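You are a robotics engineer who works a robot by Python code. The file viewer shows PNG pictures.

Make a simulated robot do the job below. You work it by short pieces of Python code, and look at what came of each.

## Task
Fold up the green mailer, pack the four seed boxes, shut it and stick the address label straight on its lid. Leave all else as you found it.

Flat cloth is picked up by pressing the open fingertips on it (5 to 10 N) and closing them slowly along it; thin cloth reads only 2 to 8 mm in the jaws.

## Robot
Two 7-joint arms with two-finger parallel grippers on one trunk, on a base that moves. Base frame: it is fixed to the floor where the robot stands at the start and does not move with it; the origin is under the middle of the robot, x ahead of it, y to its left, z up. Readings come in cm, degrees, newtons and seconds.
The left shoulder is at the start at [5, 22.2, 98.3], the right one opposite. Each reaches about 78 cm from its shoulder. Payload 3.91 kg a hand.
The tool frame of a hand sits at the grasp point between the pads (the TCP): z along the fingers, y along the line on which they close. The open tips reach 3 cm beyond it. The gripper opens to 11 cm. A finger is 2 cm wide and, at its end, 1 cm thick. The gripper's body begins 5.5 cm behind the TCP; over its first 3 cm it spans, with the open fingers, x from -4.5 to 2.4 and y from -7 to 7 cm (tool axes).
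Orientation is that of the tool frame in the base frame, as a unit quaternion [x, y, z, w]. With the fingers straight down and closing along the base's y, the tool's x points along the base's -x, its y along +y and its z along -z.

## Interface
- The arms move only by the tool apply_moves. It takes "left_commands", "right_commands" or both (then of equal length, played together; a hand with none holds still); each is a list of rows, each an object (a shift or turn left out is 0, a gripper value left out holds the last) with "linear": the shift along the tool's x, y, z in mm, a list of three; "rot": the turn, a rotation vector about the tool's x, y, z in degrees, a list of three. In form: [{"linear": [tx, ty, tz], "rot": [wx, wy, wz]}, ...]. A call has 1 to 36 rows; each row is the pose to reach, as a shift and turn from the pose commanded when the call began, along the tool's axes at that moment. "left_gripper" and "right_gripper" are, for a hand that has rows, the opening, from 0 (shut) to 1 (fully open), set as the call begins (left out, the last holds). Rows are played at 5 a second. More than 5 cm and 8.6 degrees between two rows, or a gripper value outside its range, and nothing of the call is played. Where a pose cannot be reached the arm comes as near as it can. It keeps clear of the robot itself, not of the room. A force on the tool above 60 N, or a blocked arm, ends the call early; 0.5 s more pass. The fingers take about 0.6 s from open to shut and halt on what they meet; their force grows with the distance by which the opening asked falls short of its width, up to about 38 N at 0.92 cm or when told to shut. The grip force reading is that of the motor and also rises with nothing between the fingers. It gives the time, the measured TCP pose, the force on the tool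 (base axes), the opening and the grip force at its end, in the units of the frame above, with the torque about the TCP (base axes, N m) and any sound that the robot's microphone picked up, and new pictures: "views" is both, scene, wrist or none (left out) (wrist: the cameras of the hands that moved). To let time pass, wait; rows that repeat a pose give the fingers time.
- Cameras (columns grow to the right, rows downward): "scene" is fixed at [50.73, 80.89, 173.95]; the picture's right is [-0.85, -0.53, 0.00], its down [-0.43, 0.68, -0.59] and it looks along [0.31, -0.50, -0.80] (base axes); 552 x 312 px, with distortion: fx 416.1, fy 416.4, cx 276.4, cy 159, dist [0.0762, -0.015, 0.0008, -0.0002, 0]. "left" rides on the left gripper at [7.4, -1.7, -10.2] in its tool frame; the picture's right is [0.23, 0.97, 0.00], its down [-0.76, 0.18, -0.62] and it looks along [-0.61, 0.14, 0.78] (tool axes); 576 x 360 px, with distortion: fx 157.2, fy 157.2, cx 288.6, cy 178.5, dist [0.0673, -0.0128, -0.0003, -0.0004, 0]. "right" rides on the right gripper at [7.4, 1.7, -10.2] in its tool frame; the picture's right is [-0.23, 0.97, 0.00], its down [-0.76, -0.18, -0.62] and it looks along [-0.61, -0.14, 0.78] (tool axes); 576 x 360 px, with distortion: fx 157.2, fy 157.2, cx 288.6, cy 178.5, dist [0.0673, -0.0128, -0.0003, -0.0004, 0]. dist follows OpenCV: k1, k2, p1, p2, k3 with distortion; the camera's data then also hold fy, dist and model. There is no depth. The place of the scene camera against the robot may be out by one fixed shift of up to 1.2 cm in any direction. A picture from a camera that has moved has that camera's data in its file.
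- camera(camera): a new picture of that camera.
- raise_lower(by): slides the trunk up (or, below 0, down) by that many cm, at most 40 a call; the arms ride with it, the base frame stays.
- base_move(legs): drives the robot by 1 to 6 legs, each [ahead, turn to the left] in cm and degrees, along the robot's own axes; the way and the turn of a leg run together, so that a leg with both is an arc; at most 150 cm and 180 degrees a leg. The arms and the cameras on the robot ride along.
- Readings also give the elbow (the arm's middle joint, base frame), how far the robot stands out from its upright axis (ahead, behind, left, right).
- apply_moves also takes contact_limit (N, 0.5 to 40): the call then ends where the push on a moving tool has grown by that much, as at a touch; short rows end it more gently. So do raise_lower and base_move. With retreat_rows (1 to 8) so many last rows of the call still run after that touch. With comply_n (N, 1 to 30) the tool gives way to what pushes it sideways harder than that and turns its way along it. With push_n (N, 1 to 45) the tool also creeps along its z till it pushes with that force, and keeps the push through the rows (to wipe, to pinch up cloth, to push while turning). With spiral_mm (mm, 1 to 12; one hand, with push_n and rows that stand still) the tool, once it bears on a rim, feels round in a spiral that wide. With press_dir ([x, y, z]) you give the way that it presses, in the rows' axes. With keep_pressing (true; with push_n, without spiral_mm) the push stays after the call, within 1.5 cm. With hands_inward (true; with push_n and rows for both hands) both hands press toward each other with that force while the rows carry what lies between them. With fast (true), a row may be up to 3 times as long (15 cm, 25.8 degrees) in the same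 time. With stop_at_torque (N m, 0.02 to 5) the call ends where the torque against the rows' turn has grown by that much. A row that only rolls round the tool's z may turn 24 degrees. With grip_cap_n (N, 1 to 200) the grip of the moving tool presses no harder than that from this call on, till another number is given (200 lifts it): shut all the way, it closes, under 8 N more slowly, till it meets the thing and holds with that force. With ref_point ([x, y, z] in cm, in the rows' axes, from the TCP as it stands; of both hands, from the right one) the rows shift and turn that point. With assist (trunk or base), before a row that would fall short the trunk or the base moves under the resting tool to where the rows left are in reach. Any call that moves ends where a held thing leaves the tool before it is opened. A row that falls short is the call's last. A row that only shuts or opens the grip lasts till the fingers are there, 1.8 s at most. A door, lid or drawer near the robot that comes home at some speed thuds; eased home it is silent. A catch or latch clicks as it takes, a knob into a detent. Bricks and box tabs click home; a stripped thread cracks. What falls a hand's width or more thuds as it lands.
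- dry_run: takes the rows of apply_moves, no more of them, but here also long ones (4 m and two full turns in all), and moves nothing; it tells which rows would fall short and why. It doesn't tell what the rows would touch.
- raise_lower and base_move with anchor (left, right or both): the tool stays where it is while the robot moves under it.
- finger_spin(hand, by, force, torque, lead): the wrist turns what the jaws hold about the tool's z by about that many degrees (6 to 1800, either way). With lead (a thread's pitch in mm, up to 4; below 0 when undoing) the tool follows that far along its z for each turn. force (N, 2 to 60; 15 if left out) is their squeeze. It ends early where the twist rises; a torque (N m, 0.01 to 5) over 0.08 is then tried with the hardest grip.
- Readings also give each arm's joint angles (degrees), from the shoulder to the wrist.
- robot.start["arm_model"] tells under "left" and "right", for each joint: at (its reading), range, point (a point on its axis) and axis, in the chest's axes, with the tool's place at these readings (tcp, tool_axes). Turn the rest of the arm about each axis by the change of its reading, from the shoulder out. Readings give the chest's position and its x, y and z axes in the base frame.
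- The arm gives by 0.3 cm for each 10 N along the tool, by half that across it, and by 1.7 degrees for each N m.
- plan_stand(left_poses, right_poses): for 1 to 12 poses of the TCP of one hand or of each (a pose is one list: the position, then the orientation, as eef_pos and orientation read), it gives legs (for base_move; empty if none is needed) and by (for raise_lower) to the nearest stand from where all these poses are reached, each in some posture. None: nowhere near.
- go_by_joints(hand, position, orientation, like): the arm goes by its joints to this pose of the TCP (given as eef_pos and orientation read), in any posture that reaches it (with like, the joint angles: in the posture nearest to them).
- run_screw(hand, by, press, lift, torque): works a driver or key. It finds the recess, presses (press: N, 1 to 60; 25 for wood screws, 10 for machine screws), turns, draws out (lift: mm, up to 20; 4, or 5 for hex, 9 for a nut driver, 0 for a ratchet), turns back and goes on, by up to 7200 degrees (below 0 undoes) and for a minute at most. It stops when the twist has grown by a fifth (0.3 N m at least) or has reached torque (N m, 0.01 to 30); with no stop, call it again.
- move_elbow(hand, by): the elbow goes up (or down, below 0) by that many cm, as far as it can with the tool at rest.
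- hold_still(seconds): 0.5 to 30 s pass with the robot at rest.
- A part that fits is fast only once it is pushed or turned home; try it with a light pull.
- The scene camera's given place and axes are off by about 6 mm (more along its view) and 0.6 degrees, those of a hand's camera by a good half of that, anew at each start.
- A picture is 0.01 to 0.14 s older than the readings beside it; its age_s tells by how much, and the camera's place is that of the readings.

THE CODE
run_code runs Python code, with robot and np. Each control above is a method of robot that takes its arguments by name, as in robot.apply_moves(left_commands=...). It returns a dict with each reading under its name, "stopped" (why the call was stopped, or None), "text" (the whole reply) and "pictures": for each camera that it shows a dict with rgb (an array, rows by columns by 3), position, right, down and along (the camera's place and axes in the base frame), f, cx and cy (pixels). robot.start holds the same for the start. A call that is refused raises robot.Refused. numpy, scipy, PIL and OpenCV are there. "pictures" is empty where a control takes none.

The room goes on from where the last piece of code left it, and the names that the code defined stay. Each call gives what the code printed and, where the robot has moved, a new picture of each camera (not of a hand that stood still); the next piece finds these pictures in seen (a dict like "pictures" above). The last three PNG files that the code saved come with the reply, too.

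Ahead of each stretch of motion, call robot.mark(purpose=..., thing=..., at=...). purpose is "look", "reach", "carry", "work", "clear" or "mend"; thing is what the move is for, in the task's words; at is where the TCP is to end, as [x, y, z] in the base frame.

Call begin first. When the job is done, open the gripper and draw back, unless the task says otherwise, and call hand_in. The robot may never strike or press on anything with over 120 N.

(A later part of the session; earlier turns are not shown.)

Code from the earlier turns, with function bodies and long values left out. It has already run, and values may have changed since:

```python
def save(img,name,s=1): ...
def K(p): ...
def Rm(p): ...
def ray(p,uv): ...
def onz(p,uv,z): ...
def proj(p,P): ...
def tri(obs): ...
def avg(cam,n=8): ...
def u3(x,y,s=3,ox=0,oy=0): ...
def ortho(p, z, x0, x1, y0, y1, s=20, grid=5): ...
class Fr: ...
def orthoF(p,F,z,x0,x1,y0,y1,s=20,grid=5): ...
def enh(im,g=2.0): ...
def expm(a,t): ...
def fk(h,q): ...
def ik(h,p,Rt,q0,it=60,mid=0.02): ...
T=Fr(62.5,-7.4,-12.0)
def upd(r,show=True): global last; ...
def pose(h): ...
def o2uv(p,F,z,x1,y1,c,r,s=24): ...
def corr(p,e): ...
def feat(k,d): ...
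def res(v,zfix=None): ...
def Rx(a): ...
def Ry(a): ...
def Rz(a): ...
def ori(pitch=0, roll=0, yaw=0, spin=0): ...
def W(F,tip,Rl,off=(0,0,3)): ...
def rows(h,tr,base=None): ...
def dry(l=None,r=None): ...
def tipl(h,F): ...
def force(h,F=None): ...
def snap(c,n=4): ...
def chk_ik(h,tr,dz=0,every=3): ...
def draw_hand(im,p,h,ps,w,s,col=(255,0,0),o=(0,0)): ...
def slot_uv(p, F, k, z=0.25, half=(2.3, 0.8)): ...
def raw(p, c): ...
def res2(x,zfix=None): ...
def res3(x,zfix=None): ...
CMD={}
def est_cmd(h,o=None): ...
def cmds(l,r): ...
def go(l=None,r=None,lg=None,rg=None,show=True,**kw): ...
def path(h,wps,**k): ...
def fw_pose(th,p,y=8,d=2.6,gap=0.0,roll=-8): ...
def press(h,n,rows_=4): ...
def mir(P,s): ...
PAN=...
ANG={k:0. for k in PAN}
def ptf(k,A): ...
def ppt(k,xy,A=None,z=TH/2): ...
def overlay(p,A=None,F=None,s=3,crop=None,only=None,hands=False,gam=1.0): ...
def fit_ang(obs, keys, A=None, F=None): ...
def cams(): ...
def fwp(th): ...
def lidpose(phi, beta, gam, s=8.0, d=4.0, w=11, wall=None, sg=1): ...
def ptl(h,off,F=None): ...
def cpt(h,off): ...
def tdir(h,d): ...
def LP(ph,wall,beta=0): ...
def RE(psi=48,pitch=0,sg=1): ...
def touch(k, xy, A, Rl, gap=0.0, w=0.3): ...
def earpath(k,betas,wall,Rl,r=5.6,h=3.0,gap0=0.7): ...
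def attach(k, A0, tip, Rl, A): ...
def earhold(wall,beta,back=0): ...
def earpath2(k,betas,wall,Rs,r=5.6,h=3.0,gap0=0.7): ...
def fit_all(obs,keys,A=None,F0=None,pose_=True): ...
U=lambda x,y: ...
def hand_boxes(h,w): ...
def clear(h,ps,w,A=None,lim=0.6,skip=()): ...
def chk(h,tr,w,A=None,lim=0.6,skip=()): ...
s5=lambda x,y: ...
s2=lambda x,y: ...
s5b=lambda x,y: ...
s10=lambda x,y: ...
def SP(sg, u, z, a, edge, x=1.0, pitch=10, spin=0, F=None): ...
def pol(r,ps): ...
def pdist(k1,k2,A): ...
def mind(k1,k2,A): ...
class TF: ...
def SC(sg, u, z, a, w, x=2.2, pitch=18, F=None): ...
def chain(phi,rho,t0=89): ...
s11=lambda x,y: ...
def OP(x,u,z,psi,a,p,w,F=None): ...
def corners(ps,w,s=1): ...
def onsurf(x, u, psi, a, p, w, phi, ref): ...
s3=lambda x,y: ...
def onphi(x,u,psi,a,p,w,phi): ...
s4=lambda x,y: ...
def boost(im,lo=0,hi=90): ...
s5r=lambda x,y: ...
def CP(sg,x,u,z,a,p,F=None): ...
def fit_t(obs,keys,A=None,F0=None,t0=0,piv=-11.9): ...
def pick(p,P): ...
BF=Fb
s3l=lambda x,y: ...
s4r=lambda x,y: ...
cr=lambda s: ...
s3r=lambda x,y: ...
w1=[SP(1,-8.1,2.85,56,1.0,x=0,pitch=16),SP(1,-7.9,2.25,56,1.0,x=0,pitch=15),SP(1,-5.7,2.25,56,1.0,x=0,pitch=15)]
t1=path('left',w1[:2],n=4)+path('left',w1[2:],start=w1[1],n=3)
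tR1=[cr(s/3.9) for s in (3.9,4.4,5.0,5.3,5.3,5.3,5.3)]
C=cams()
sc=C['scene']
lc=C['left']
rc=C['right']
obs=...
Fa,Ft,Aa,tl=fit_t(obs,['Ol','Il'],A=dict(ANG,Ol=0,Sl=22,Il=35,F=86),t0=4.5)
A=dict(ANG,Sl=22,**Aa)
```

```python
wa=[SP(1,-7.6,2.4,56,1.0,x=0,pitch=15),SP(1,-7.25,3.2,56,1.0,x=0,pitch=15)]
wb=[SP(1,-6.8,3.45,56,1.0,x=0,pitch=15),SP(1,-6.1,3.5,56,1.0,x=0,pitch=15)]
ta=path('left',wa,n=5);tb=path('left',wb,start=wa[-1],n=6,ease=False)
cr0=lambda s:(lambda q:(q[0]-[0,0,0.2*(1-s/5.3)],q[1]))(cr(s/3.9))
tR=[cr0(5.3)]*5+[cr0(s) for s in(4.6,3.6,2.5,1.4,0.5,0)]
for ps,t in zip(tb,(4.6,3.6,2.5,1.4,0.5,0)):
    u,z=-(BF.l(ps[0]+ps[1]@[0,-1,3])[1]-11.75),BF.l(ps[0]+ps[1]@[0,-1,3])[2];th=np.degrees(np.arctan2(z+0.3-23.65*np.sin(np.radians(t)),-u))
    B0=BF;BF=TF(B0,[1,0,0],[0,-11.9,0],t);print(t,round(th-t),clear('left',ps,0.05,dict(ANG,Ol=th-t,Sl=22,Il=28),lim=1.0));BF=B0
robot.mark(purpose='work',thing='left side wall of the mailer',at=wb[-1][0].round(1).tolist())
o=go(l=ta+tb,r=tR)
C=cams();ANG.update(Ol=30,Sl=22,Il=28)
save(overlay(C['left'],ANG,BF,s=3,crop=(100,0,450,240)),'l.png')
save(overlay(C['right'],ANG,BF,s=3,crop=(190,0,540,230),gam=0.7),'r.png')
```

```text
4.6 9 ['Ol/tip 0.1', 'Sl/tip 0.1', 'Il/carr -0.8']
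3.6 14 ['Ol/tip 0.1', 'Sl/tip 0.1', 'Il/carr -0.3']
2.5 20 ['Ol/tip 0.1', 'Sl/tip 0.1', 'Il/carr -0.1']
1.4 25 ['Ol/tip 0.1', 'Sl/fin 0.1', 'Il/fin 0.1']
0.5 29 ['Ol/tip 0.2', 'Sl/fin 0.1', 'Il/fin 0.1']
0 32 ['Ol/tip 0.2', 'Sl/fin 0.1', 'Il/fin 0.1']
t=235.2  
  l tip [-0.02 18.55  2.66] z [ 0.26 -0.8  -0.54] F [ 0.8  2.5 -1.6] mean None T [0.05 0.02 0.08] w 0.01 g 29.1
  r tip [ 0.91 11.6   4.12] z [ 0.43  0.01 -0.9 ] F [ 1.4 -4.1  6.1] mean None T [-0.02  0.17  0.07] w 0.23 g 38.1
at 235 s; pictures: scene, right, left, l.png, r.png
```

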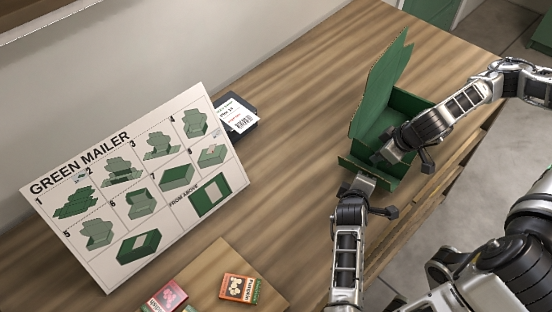

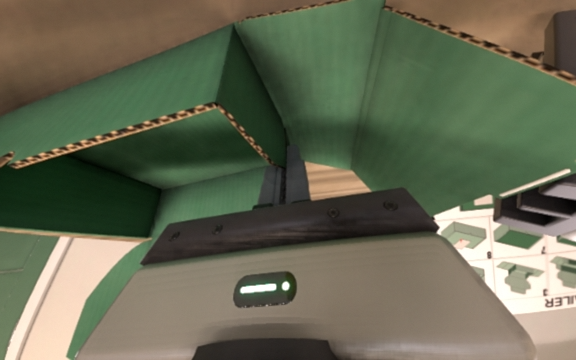

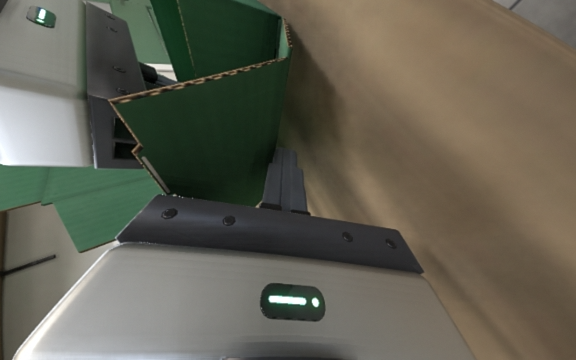

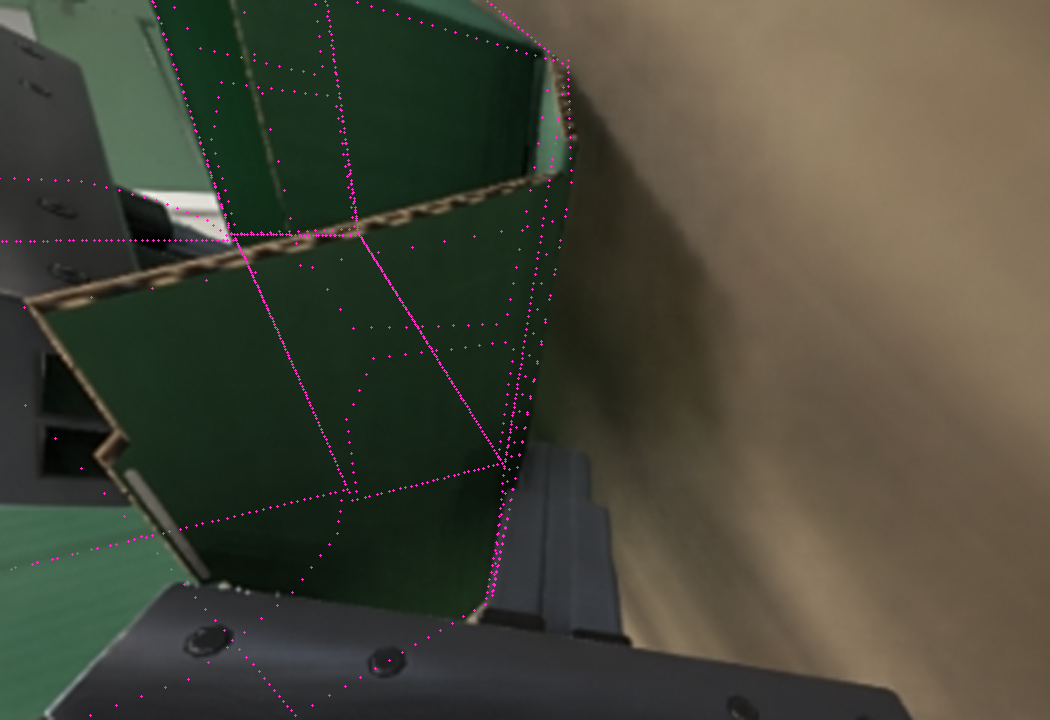

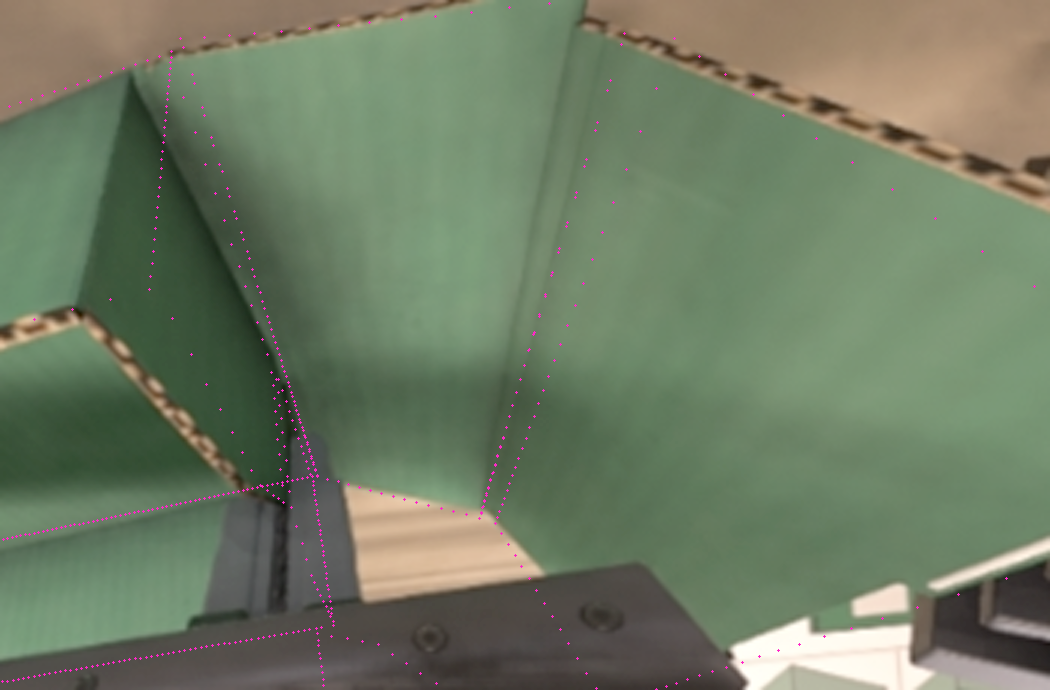

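```python
o_=BF.w([0.2,-0.4,0]);Fq=Fr(o_[0],o_[1],BF.a)
w2=[SP(1,*pol(r,p),a,1.0,x=-0.2,pitch=15,F=Fq) for r,p,a in[(7.1,36,56),(6.8,46,55),(6.7,55,53)]]
t2=path('left',w2,n=7)
robot.mark(purpose='work',thing='left side wall of the mailer',at=w2[-1][0].round(1).tolist())
o=go(l=t2,contact_limit=8)
C=cams();ANG.update(Ol=55,Sl=15,Il=15)
save(overlay(C['left'],ANG,Fq,s=3,crop=(100,0,450,240)),'l.png')
save(overlay(C['right'],ANG,Fq,s=3,crop=(190,0,540,230),gam=0.7),'r.png')
```

```text
t=237.1  
  l tip [ 0.1  16.08  4.88] z [ 0.26 -0.77 -0.58] F [ 2.1  5.2 -0.4] mean None T [ 0.07 -0.04  0.12] w 0.01 g 28.9
  r tip [ 0.93 11.33  4.25] z [ 0.44 -0.   -0.9 ] F [-1.5 -7.3  6.6] mean None T [-0.08 -0.22  0.06] w 0.21 g 38.1
at 237 s; pictures: scene, left, l.png, r.png
```

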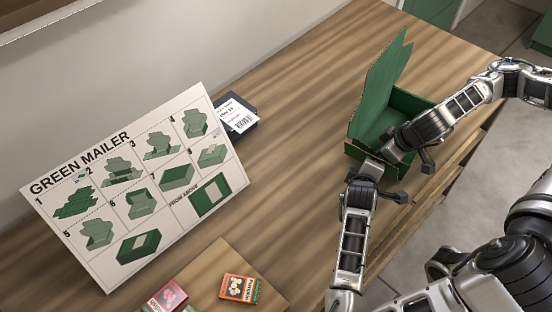

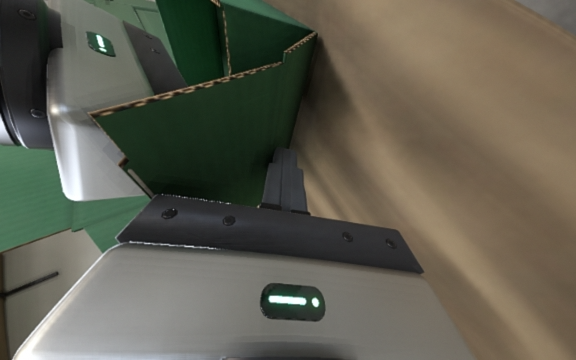

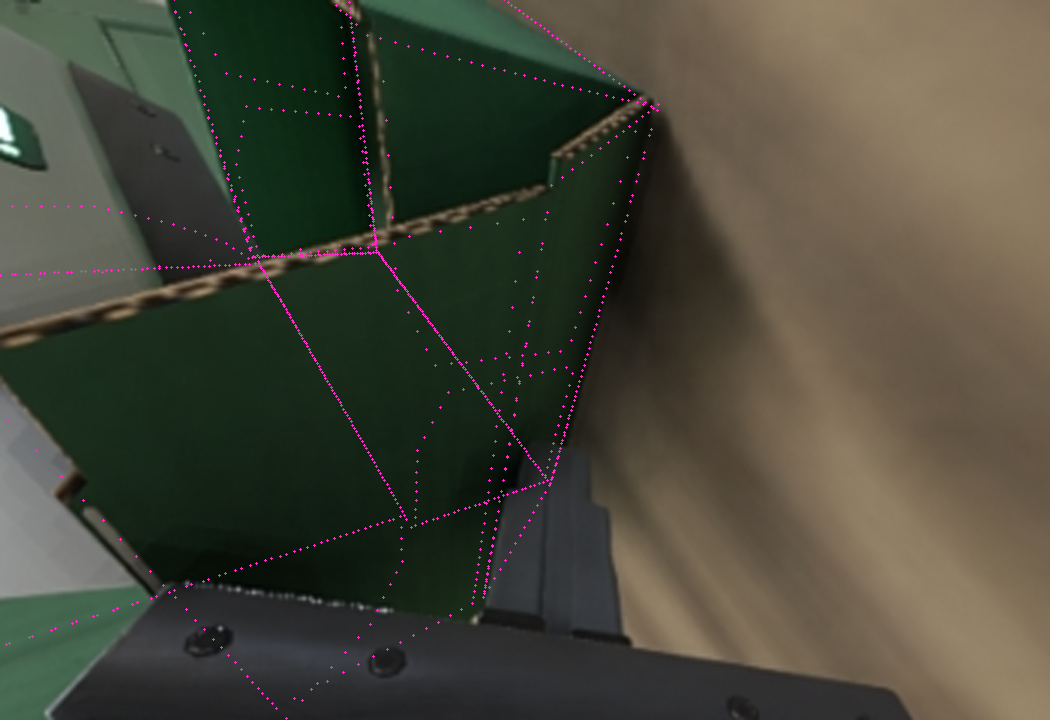

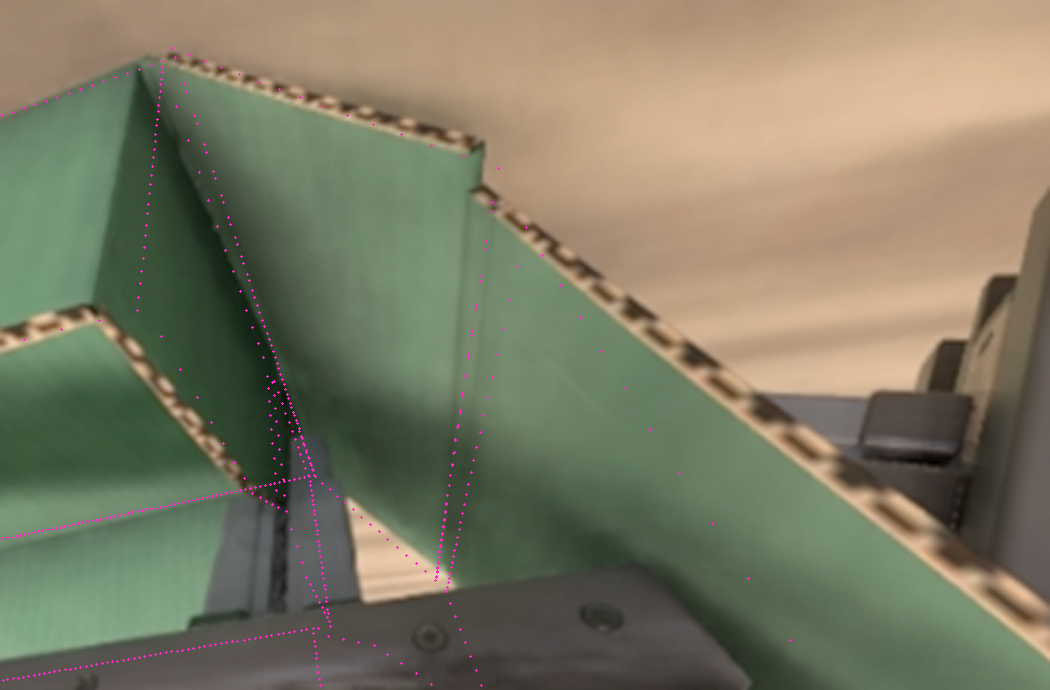

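```python
w2=[SP(1,*pol(r,p),a,1.0,x=-0.2,pitch=15,F=Fq) for r,p,a in[(6.6,44,55),(6.6,32,57)]]
robot.mark(purpose='work',thing='left side wall of the mailer',at=w2[-1][0].round(1).tolist())
o=go(l=path('left',w2,n=4))
c0=CMD['right']
up=[(c0[0]+BF.R@[0,0.4,0.35],c0[1]),W(BF,[0.6,11.3,9.2],ori(pitch=23)),W(Fq,[0.3,3,10.5],ori(pitch=16)),W(Fq,[0,-4.2,7.5],ori(pitch=10)),W(Fq,[0,-4.4,1.3],ori(pitch=10))]
tr=[up[0]]+path('right',up[1:],start=up[0],v=3.2)
B0=BF;BF=Fq;chk('right',tr,6,dict(ANG,Ol=32,Sl=20,Il=25,EBl=85,EFl=80),lim=0.4);BF=B0
robot.mark(purpose='reach',thing='floor of the mailer (hold it down)',at=up[-1][0].round(1).tolist())
o=go(r=tr,rg=6.5)
C=cams();ANG.update(Ol=30,Sl=20,Il=25,EBl=85,EFl=80)
save(overlay(C['scene'],ANG,Fq,s=5,crop=(280,20,500,240)),'s.png')
save(overlay(C['left'],ANG,Fq,s=3,crop=(100,0,450,240)),'l.png')
save(overlay(C['right'],ANG,Fq,s=2,gam=0.7),'r.png')
```

```text
t=238.4  
  l tip [ 0.02 17.29  2.9 ] z [ 0.26 -0.81 -0.52] F [ 1.  -0.1 -0.6] mean None T [ 0.01 -0.01  0.  ] w 0.01 g 29.0
  r tip [ 0.91 11.58  4.07] z [ 0.44  0.01 -0.9 ] F [-0.2 -2.1  6.1] mean None T [-0.04 -0.1   0.  ] w 0.21 g 37.8
t=241.3  
  l tip [ 0.   17.33  2.93] z [ 0.26 -0.81 -0.52] F [ 0.2  0.8 -0.2] mean None T [-0.03 -0.01 -0.02] w 0.01 g 28.7
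  r tip [ 0.15 -4.68  1.13] z [ 0.17 -0.   -0.99] F [0.1 0.1 0.2] mean None T [ 0.    0.   -0.01] w 6.45 g 0.1
at 241 s; pictures: scene, right, left, s.png, l.png, r.png
```

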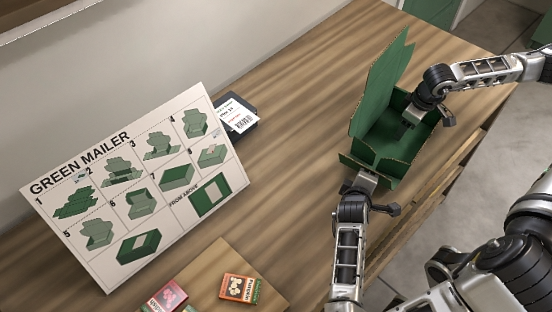

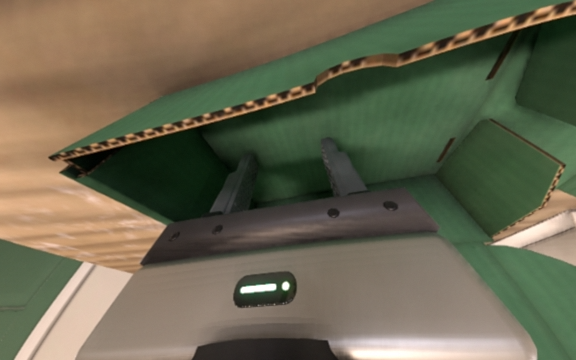

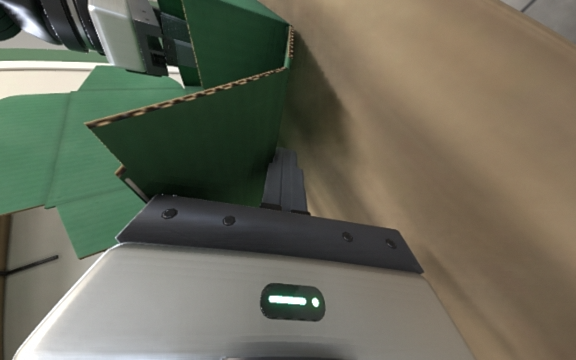

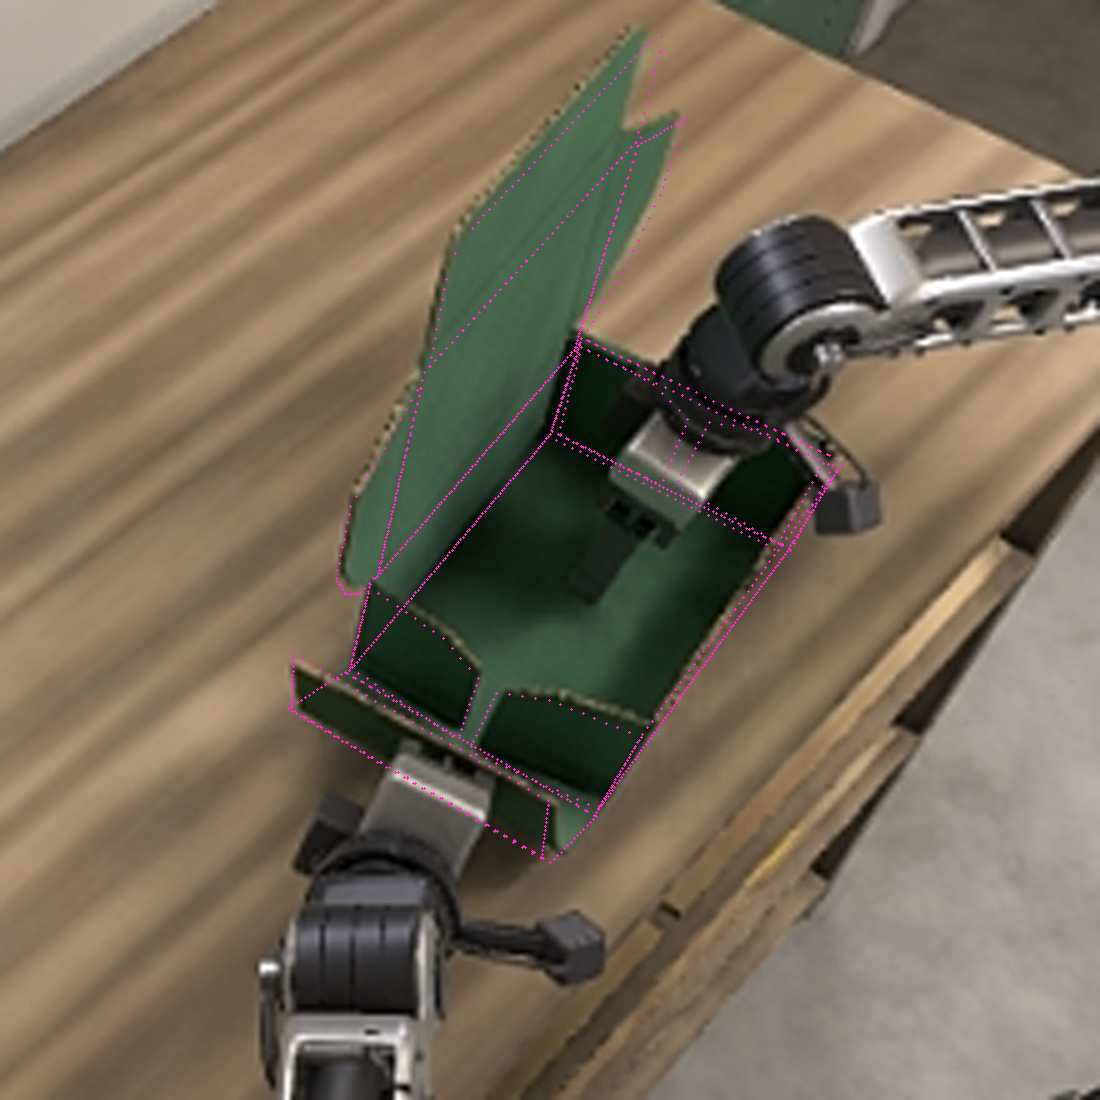

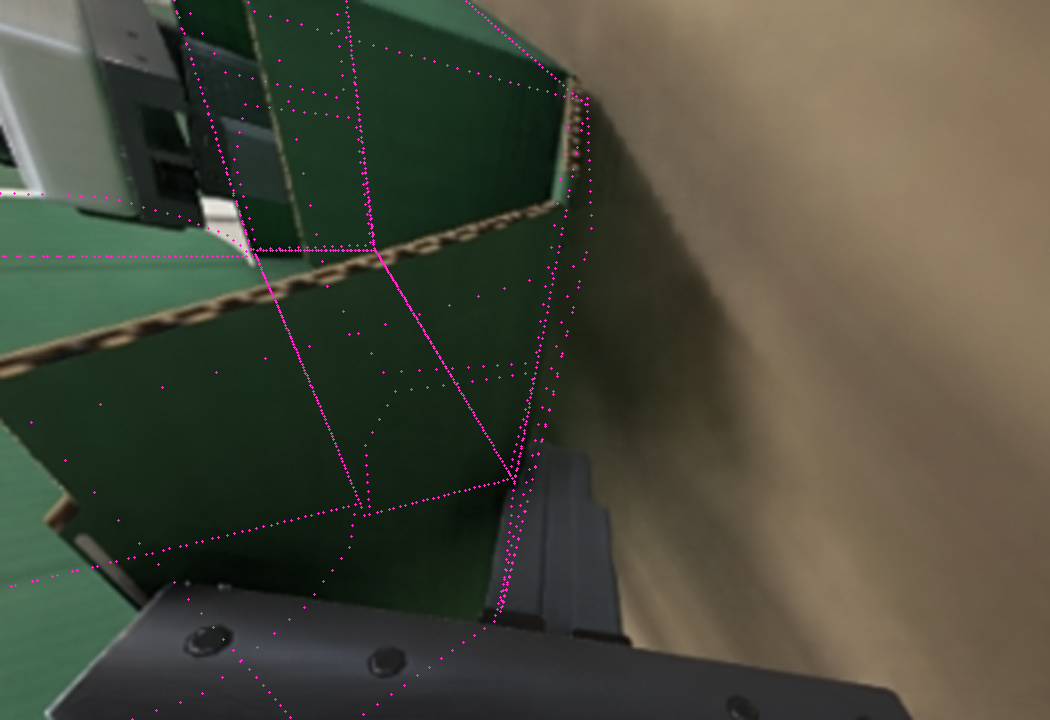

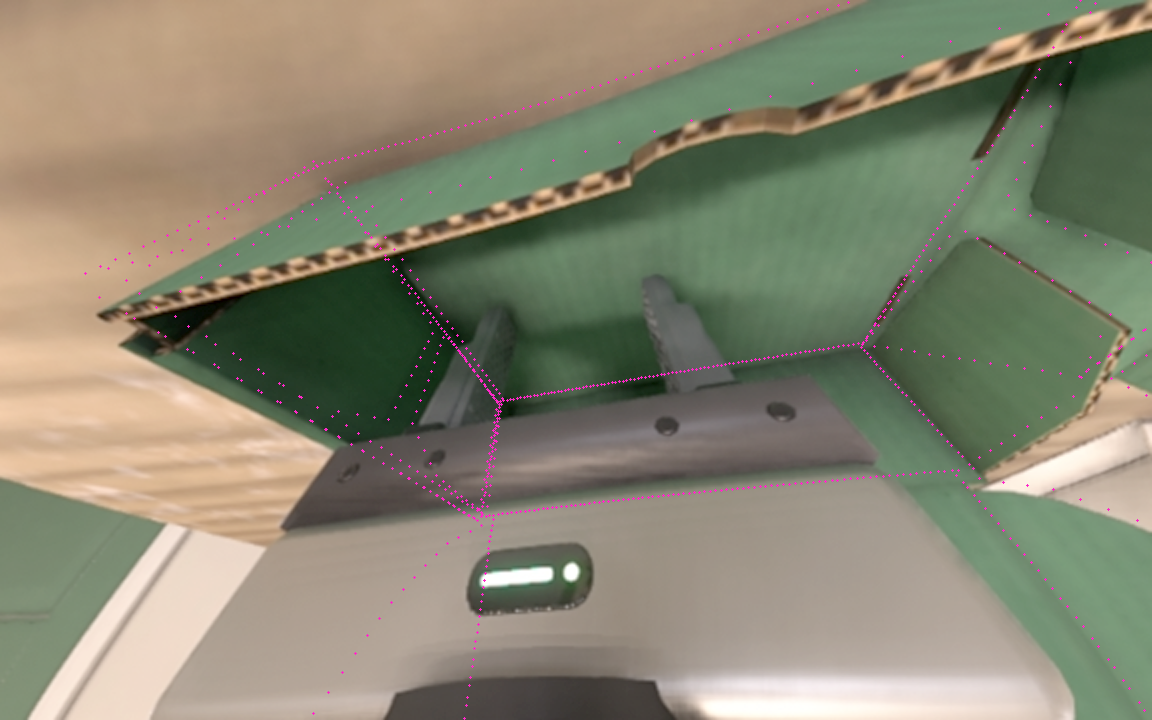

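```python
robot.mark(purpose='work',thing='floor of the mailer (hold it down)',at=(CMD['right'][0]-[0,0,0.7]).round(1).tolist())
c0=CMD['right'];c1=(c0[0]-[0,0,0.6],c0[1])
o=go(r=[c1]*5,push_n=25,press_dir=tdir('right',[0,0,-1]),keep_pressing=True)
C=cams()
save(overlay(C['scene'],ANG,Fq,s=5,crop=(280,20,500,240)),'s.png')
save(overlay(C['left'],ANG,Fq,s=3,crop=(0,0,350,280),gam=0.7),'l.png')
save(overlay(C['right'],ANG,Fq,s=2,gam=0.7),'r.png')
```

```text
t=242.5  {'right_still pressing with': 25}
  l tip [-0.22 17.44  2.86] z [ 0.26 -0.81 -0.52] F [-0.1 -0.1 -1.3] mean [ 0.9   0.15 -2.58] T [-0.01 -0.03 -0.02] w 0.01 g 28.6
  r tip [ 0.1  -4.59  0.47] z [ 0.18  0.   -0.98] F [-6.8 -3.6 24.9] mean [-5.53 -2.38 22.1 ] T [0.05 0.33 0.07] w 6.46 g 0.1
at 243 s; pictures: scene, right, s.png, l.png, r.png
```

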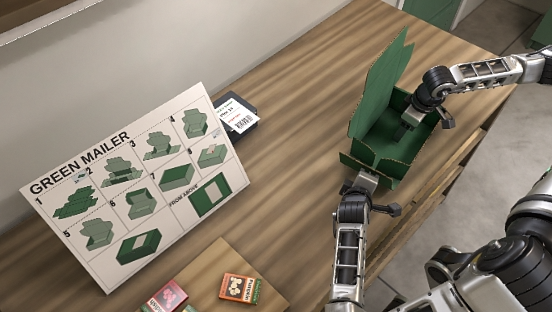

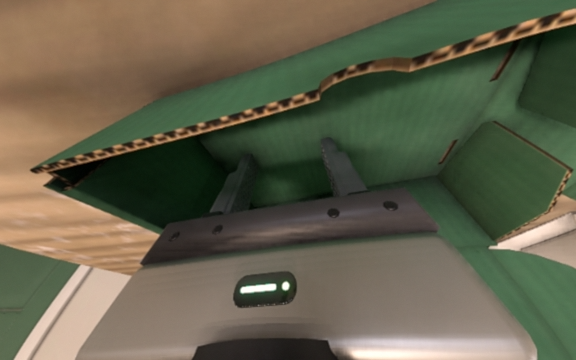

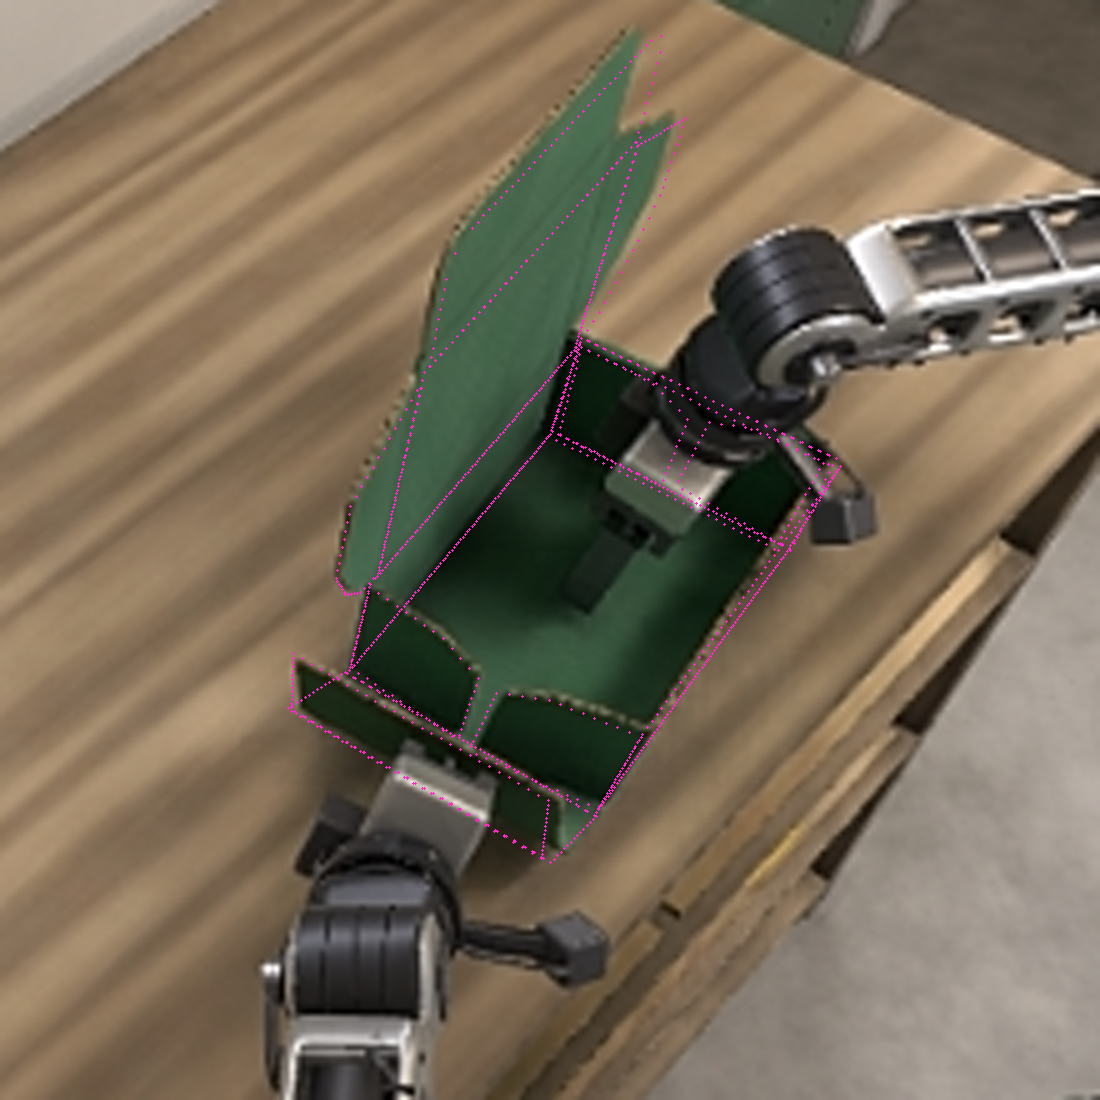

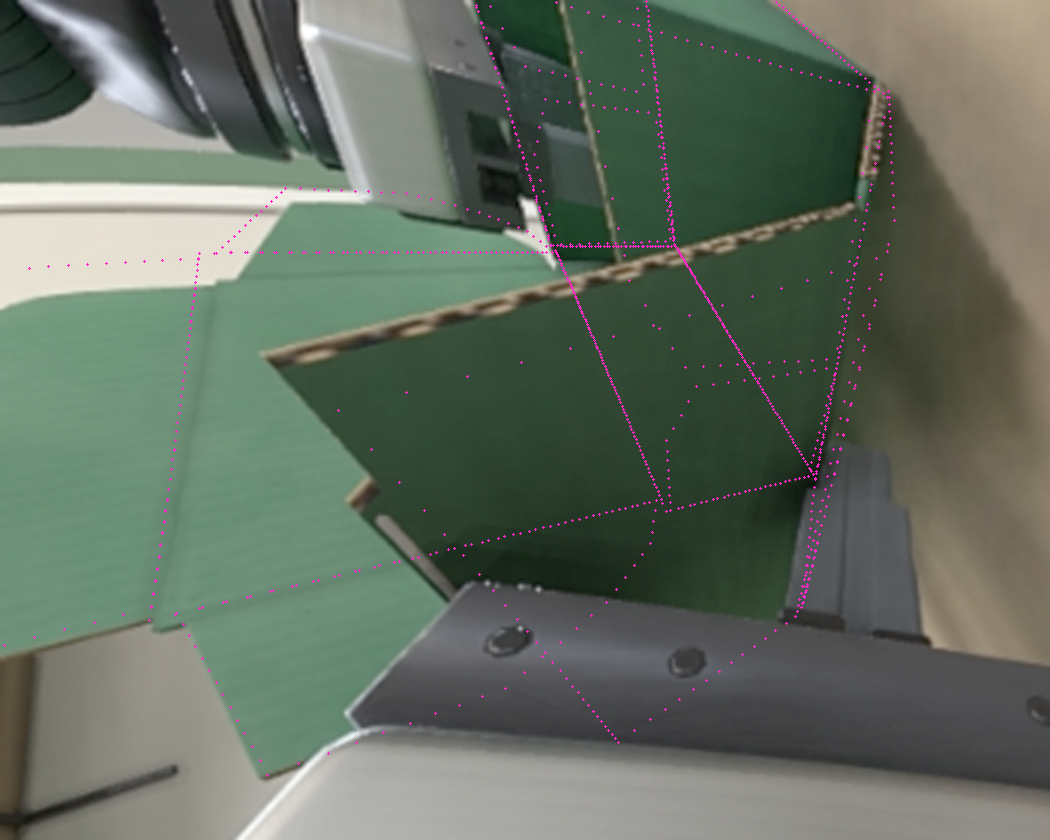

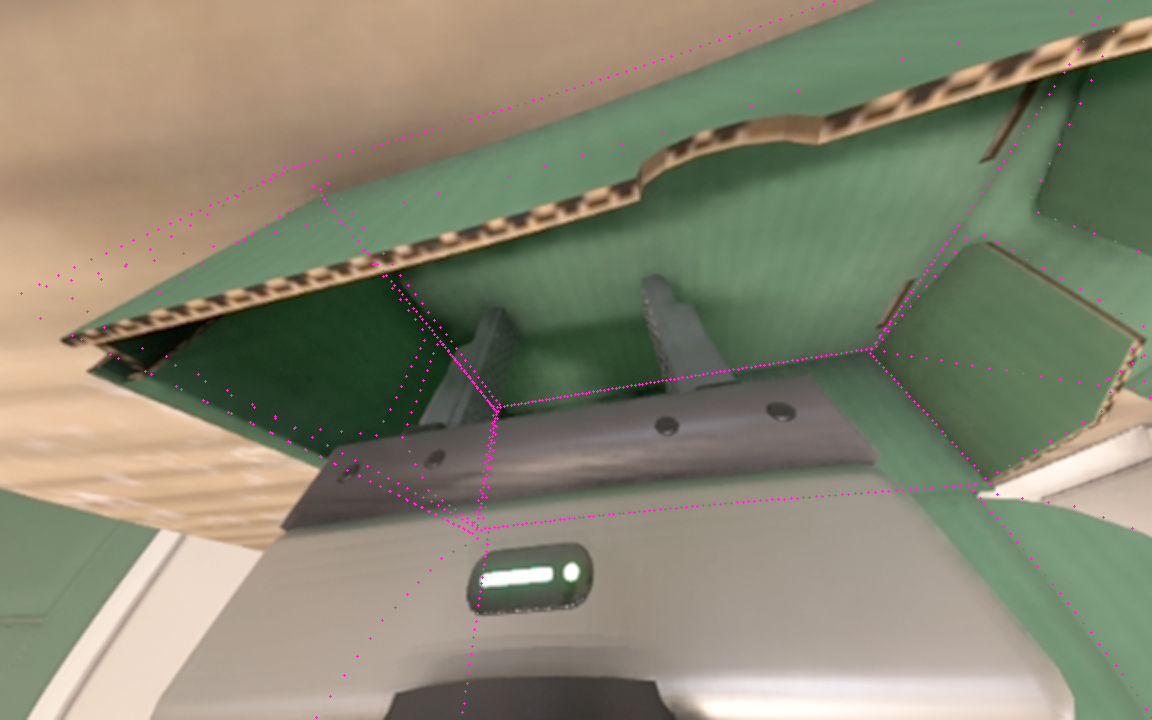

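```python
sc=C['scene'];lc=C['left'];rc=C['right'];s3z=lambda x,y:u3(x,y,3)
obs=[(lc,'Il',(-7.07,27.73),s3z(264,355)),(lc,'Ol',(-7.8,19.5),s3z(868,178)),(lc,'base',(-7.75,11.65),s3z(878,80)),(lc,'Dl',(27.3,17.58),s3z(263,777)),(lc,'L',[(30.36,-10),(30.36,10)],s3z(185,470)),(lc,'L',[(16,10.77),(30,10.77)],s3z(300,592)),
(rc,'F',(-15.36,-11.5),s2(68,339)),(rc,'F',[(-15.36,-11.5),(-15.36,11.5)],s2(500,225)),(rc,'F',[(-15.36,-11.5),(-15.36,11.5)],s2(1050,60)),(rc,'base',(-4,11.13),s2(1010,122)),(rc,'base',(4,11.13),s2(896,303)),(rc,'Or',(-7.8,-19.5),s2(90,371)),(rc,'F',[(-7.75,-11.5),(-7.75,11.5)],s2(600,104)),
(sc,'Il',(7.07,27.73),s5b(296,659)),(sc,'Il',(-7.07,27.73),s5b(562,800)),(sc,'Or',(7.8,-19.5),s5b(575,330)),(sc,'Ol',(-7.8,19.5),s5b(563,854)),(sc,'B',(15.3,11.5),s5b(368,586))]
F11,A11=fit_all(obs,['Ol','Il','F','B','Dl','L'],F0=Fq,A=dict(ANG,Sl=18))
BF=F11;ANG.update(A11);ANG.update(Sl=18)
print(T.l(BF.o),BF.a-T.a,ptl('left',(0,-1,3)))
for ph in (35,45,60): print(ph,[round(mind('Il','Dl',dict(ANG,Ol=t,Sl=ph/2,Il=ph/2)),2) for t in range(40,95,5)])
print(ppt('Dl',PAN['Dl'][3],ANG).round(2))
```

```text
pose [ 0.54 -0.29  2.36] {'Ol': 33.2, 'Il': 21.2, 'F': 85.6, 'B': 90.1, 'Dl': 5.8, 'L': -1.5} res [ 1.8 -0.9 -3.8  1.7 -2.5  1.9  0.4 -1.1  0.4  0.1 -0.2 -0.8  2.1  0.8  0.4  0.8 -0.9 -2.3 -0.  -7.2 -3.2  0.6  0.9 -4.   0.4  1.2  0.5 -1.  -0.2 -1.3 -2.1
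  0.1  0.2 -1.   0.2 -0.4]
[-1.79  5.86  0.  ] 8.532881505845646 [-0.24 17.61  3.7 ]
35 [np.float64(2.88), np.float64(1.55), np.float64(0.24), np.float64(0.06), np.float64(0.04), np.float64(0.06), np.float64(0.08), np.float64(0.09), np.float64(0.11), np.float64(0.13), np.float64(0.27)]
45 [np.float64(1.6), np.float64(0.32), np.float64(0.08), np.float64(0.05), np.float64(0.06), np.float64(0.06), np.float64(0.07), np.float64(0.08), np.float64(0.11), np.float64(0.14), np.float64(0.31)]
60 [np.float64(0.12), np.float64(0.1), np.float64(0.08), np.float64(0.09), np.float64(0.09), np.float64(0.09), np.float64(0.09), np.float64(0.09), np.float64(0.13), np.float64(0.15), np.float64(0.26)]
[[ 7.67 10.77  7.95]
 [ 7.45 13.19  8.86]
 [ 7.27 15.48 11.06]
 [ 7.14 17.55 14.46]
 [ 7.27 17.55 19.76]
 [ 8.01 10.77 22.25]]
at 243 s; pictures: none, as the robot has not moved
```

```python
wA=[SP(1,*pol(r,p),a,1.0,x=x,pitch=pt) for r,p,a,x,pt in[(6.8,46,55,-0.1,16),(6.8,62,52,0.2,18),(6.9,76,49,0.5,20),(7.1,86,47,0.7,21)]]+[SP(1,0.15,8.8,46,1.0,x=0.8,pitch=22)]
tA=path('left',wA,v=1.0,w=4)
print(len(tA),clear('left',wA[-1],0.05,dict(ANG,Ol=87,Sl=20,Il=25),lim=1.0));d=dry(l=tA)
if 'every row' in d['text']:
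    robot.mark(purpose='work',thing='left side wall of the mailer',at=wA[-1][0].round(1).tolist())
    o=go(l=tA,contact_limit=10)
    C=cams();ANG.update(Ol=87,Sl=20,Il=25,EBl=90,EFl=90)
    save(overlay(C['scene'],ANG,BF,s=5,crop=(280,20,500,240)),'s.png')
    save(overlay(C['left'],ANG,BF,s=2,gam=0.7),'l.png')
    save(overlay(C['right'],ANG,BF,s=4,crop=(340,0,576,260),gam=0.7),'r.png')
```

```text
11 ['EFl/tip 0.8', 'Ol/tip -0.2', 'Sl/tip -0.4', 'Il/tip -0.5']
dry: every row is in reach
t=246.8 stopped in row 11 (left hand): the force on the tool changed by as much as was asked; the commanded pose now lies on the row's line, as far along as the tool got {'right_still pressing with': 25}
  l tip [ 0.54 12.32  8.02] z [ 0.37 -0.68 -0.63] F [-0.2  0.8  8.8] mean None T [-0.22 -0.02  0.02] w 0.01 g 29.2
  r tip [-0.59 -3.85  0.41] z [ 0.18 -0.01 -0.98] F [-1.8 -2.1 23.2] mean None T [-0.12  0.17  0.11] w 6.47 g 0.0
at 247 s; pictures: scene, left, s.png, l.png, r.png
```

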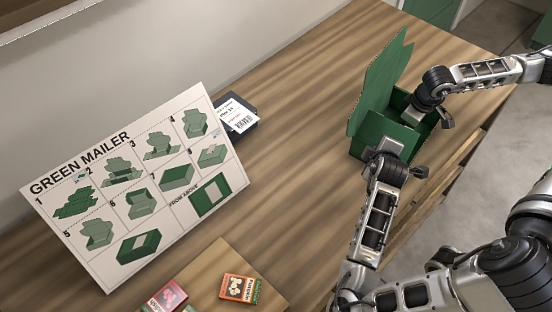

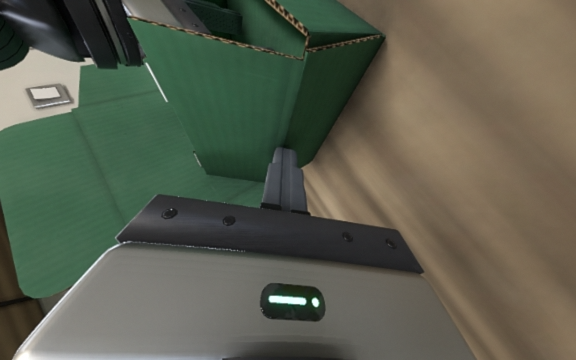

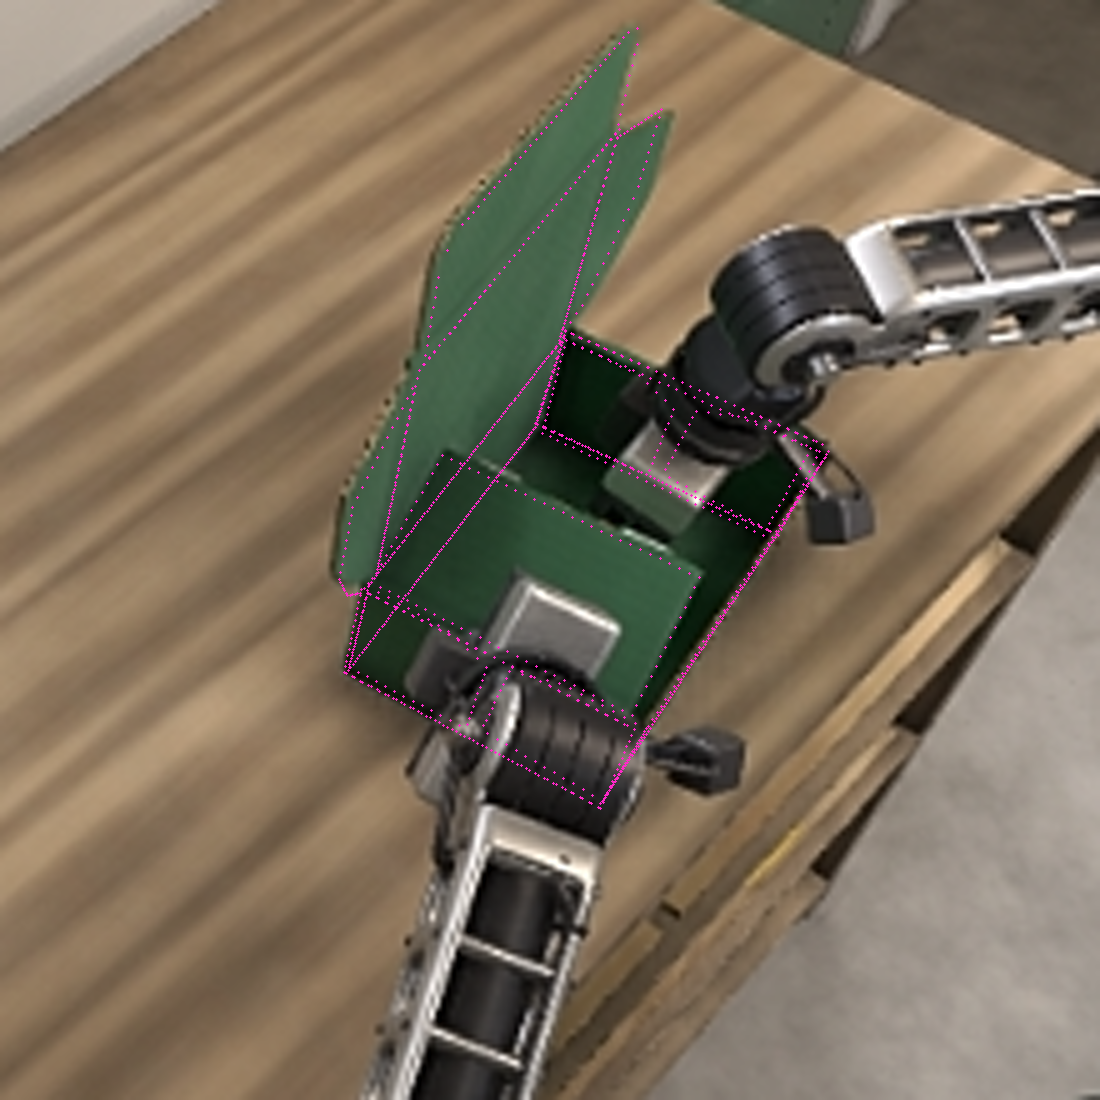

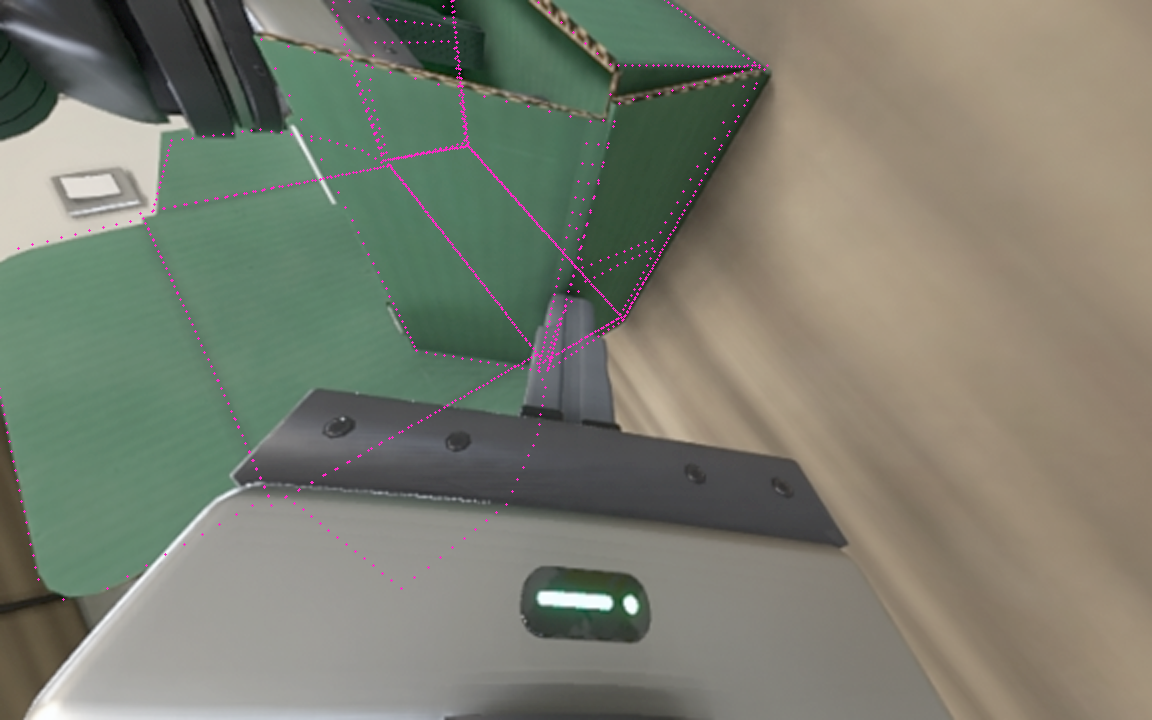

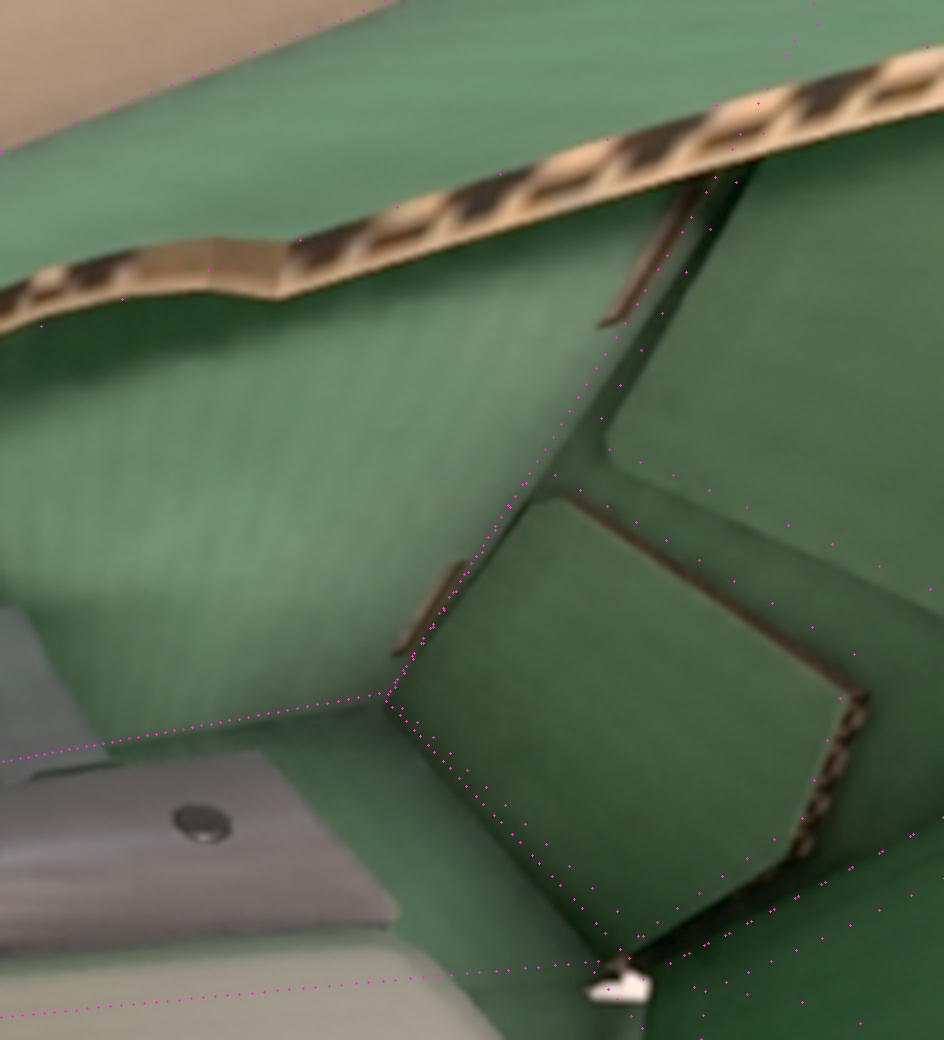

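```python
def OPL(x,u,z,a,p,w): return W(BF,[x,11.75-u,z],ori(pitch=p,roll=-a),off=(0,w/2,3))
def cornL(ps,w,s=1):
    c=np.array([BF.l(ps[0]+ps[1]@[x,-s*y,3]) for x in(-1,1) for y in(w/2,w/2+1)]);c[:,1]=11.75-c[:,1];return c
def onphiL(x,u,a,p,w,phi):
    ref=chain(phi,3.0);c=cornL(OPL(x,u,0,a,p,w),w);d=c[:,2]-(ref[1]+(c[:,1]-ref[0])/np.tan(np.radians(phi)))
    return OPL(x,u,-d.min(),a,p,w)
WB=4.0
PB=[(62,43,-0.7),(76,39,-0.55),(90,34,-0.5),(105,26,-0.45),(122,16,-0.4),(137,8,-0.35),(148,2,-0.3)]
wB=[onphiL(0.9,u,a,23,WB,ph) for ph,a,u in PB]
for ps,(ph,a,u) in zip(wB,PB): print(ph,cornL(ps,WB)[2].round(1),cornL(ps,WB,-1)[2].round(1),clear('left',ps,WB,dict(ANG,Ol=89,Sl=ph/2,Il=ph/2),lim=0.5))
c0=CMD['left'];p0=pose('left');r0=(p0[0]+[0,0,0.25],p0[1])
tB=[r0]+path('left',wB[:1],start=r0,n=2,ease=False)+path('left',wB[1:],start=wB[0],v=0.9,w=4,ease=False)
print(len(tB));d=dry(l=tB)
if 'every row' in d['text']:
    robot.mark(purpose='work',thing='left inner wall of the mailer',at=wB[-1][0].round(1).tolist())
    o=go(l=tB,lg=WB,contact_limit=20)
    C=cams();ANG.update(Ol=89,Sl=65,Il=83)
    save(overlay(C['scene'],ANG,BF,s=5,crop=(280,20,500,240)),'s.png')
    save(overlay(C['left'],ANG,BF,s=5,crop=(190,60,400,220),gam=0.6),'l.png')
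    save(overlay(C['right'],ANG,BF,s=4,crop=(340,0,576,260),gam=0.7),'r.png')
```

```text
62 [-0.   2.5  9.9] [-0.  -0.4  7.2] ['Ol/tip 0.2', 'Il/tip 0.1']
76 [-0.   2.8  9.2] [-0.  -0.3  6.7] ['Ol/tip 0.1', 'Il/tip 0.1']
90 [-0.   3.   8.5] [-0.  -0.3  6.3] ['Ol/tip 0.2', 'Il/tip 0.1']
105 [-0.   3.3  7.7] [-0.  -0.3  6. ] ['EBl/tip 0.5', 'Ol/tip 0.1', 'Il/tip 0.0']
122 [-0.   3.6  6.5] [-0.  -0.3  5.4] ['EBl/tip 0.5', 'Ol/tip 0.1', 'Il/tip 0.0']
137 [-0.   3.7  5. ] [-0.  -0.3  4.5] ['EBl/tip 0.4', 'Ol/tip 0.1', 'Il/tip 0.0']
148 [-0.   3.7  3.3] [-0.  -0.3  3.2] ['EFl/tip 0.5', 'EBl/tip 0.4', 'Ol/tip 0.1', 'Sl/fin 0.2', 'Il/tip 0.0']
14
dry: every row is in reach
t=250.7  {'right_still pressing with': 25}
  ! left off target by [ 0.04  0.16 -0.68] 0.7
  l tip [ 0.9  10.19  3.01] z [ 0.38 -0.03 -0.92] F [ 0.3 -1.7  2.1] mean None T [-0.09  0.01 -0.02] w 4.03 g 0.8
  r tip [-0.55 -3.89  0.41] z [ 0.18 -0.01 -0.98] F [-2.6 -3.9 24.7] mean None T [-0.09  0.18 -0.01] w 6.42 g 0.1
at 251 s; pictures: scene, left, s.png, l.png, r.png
```

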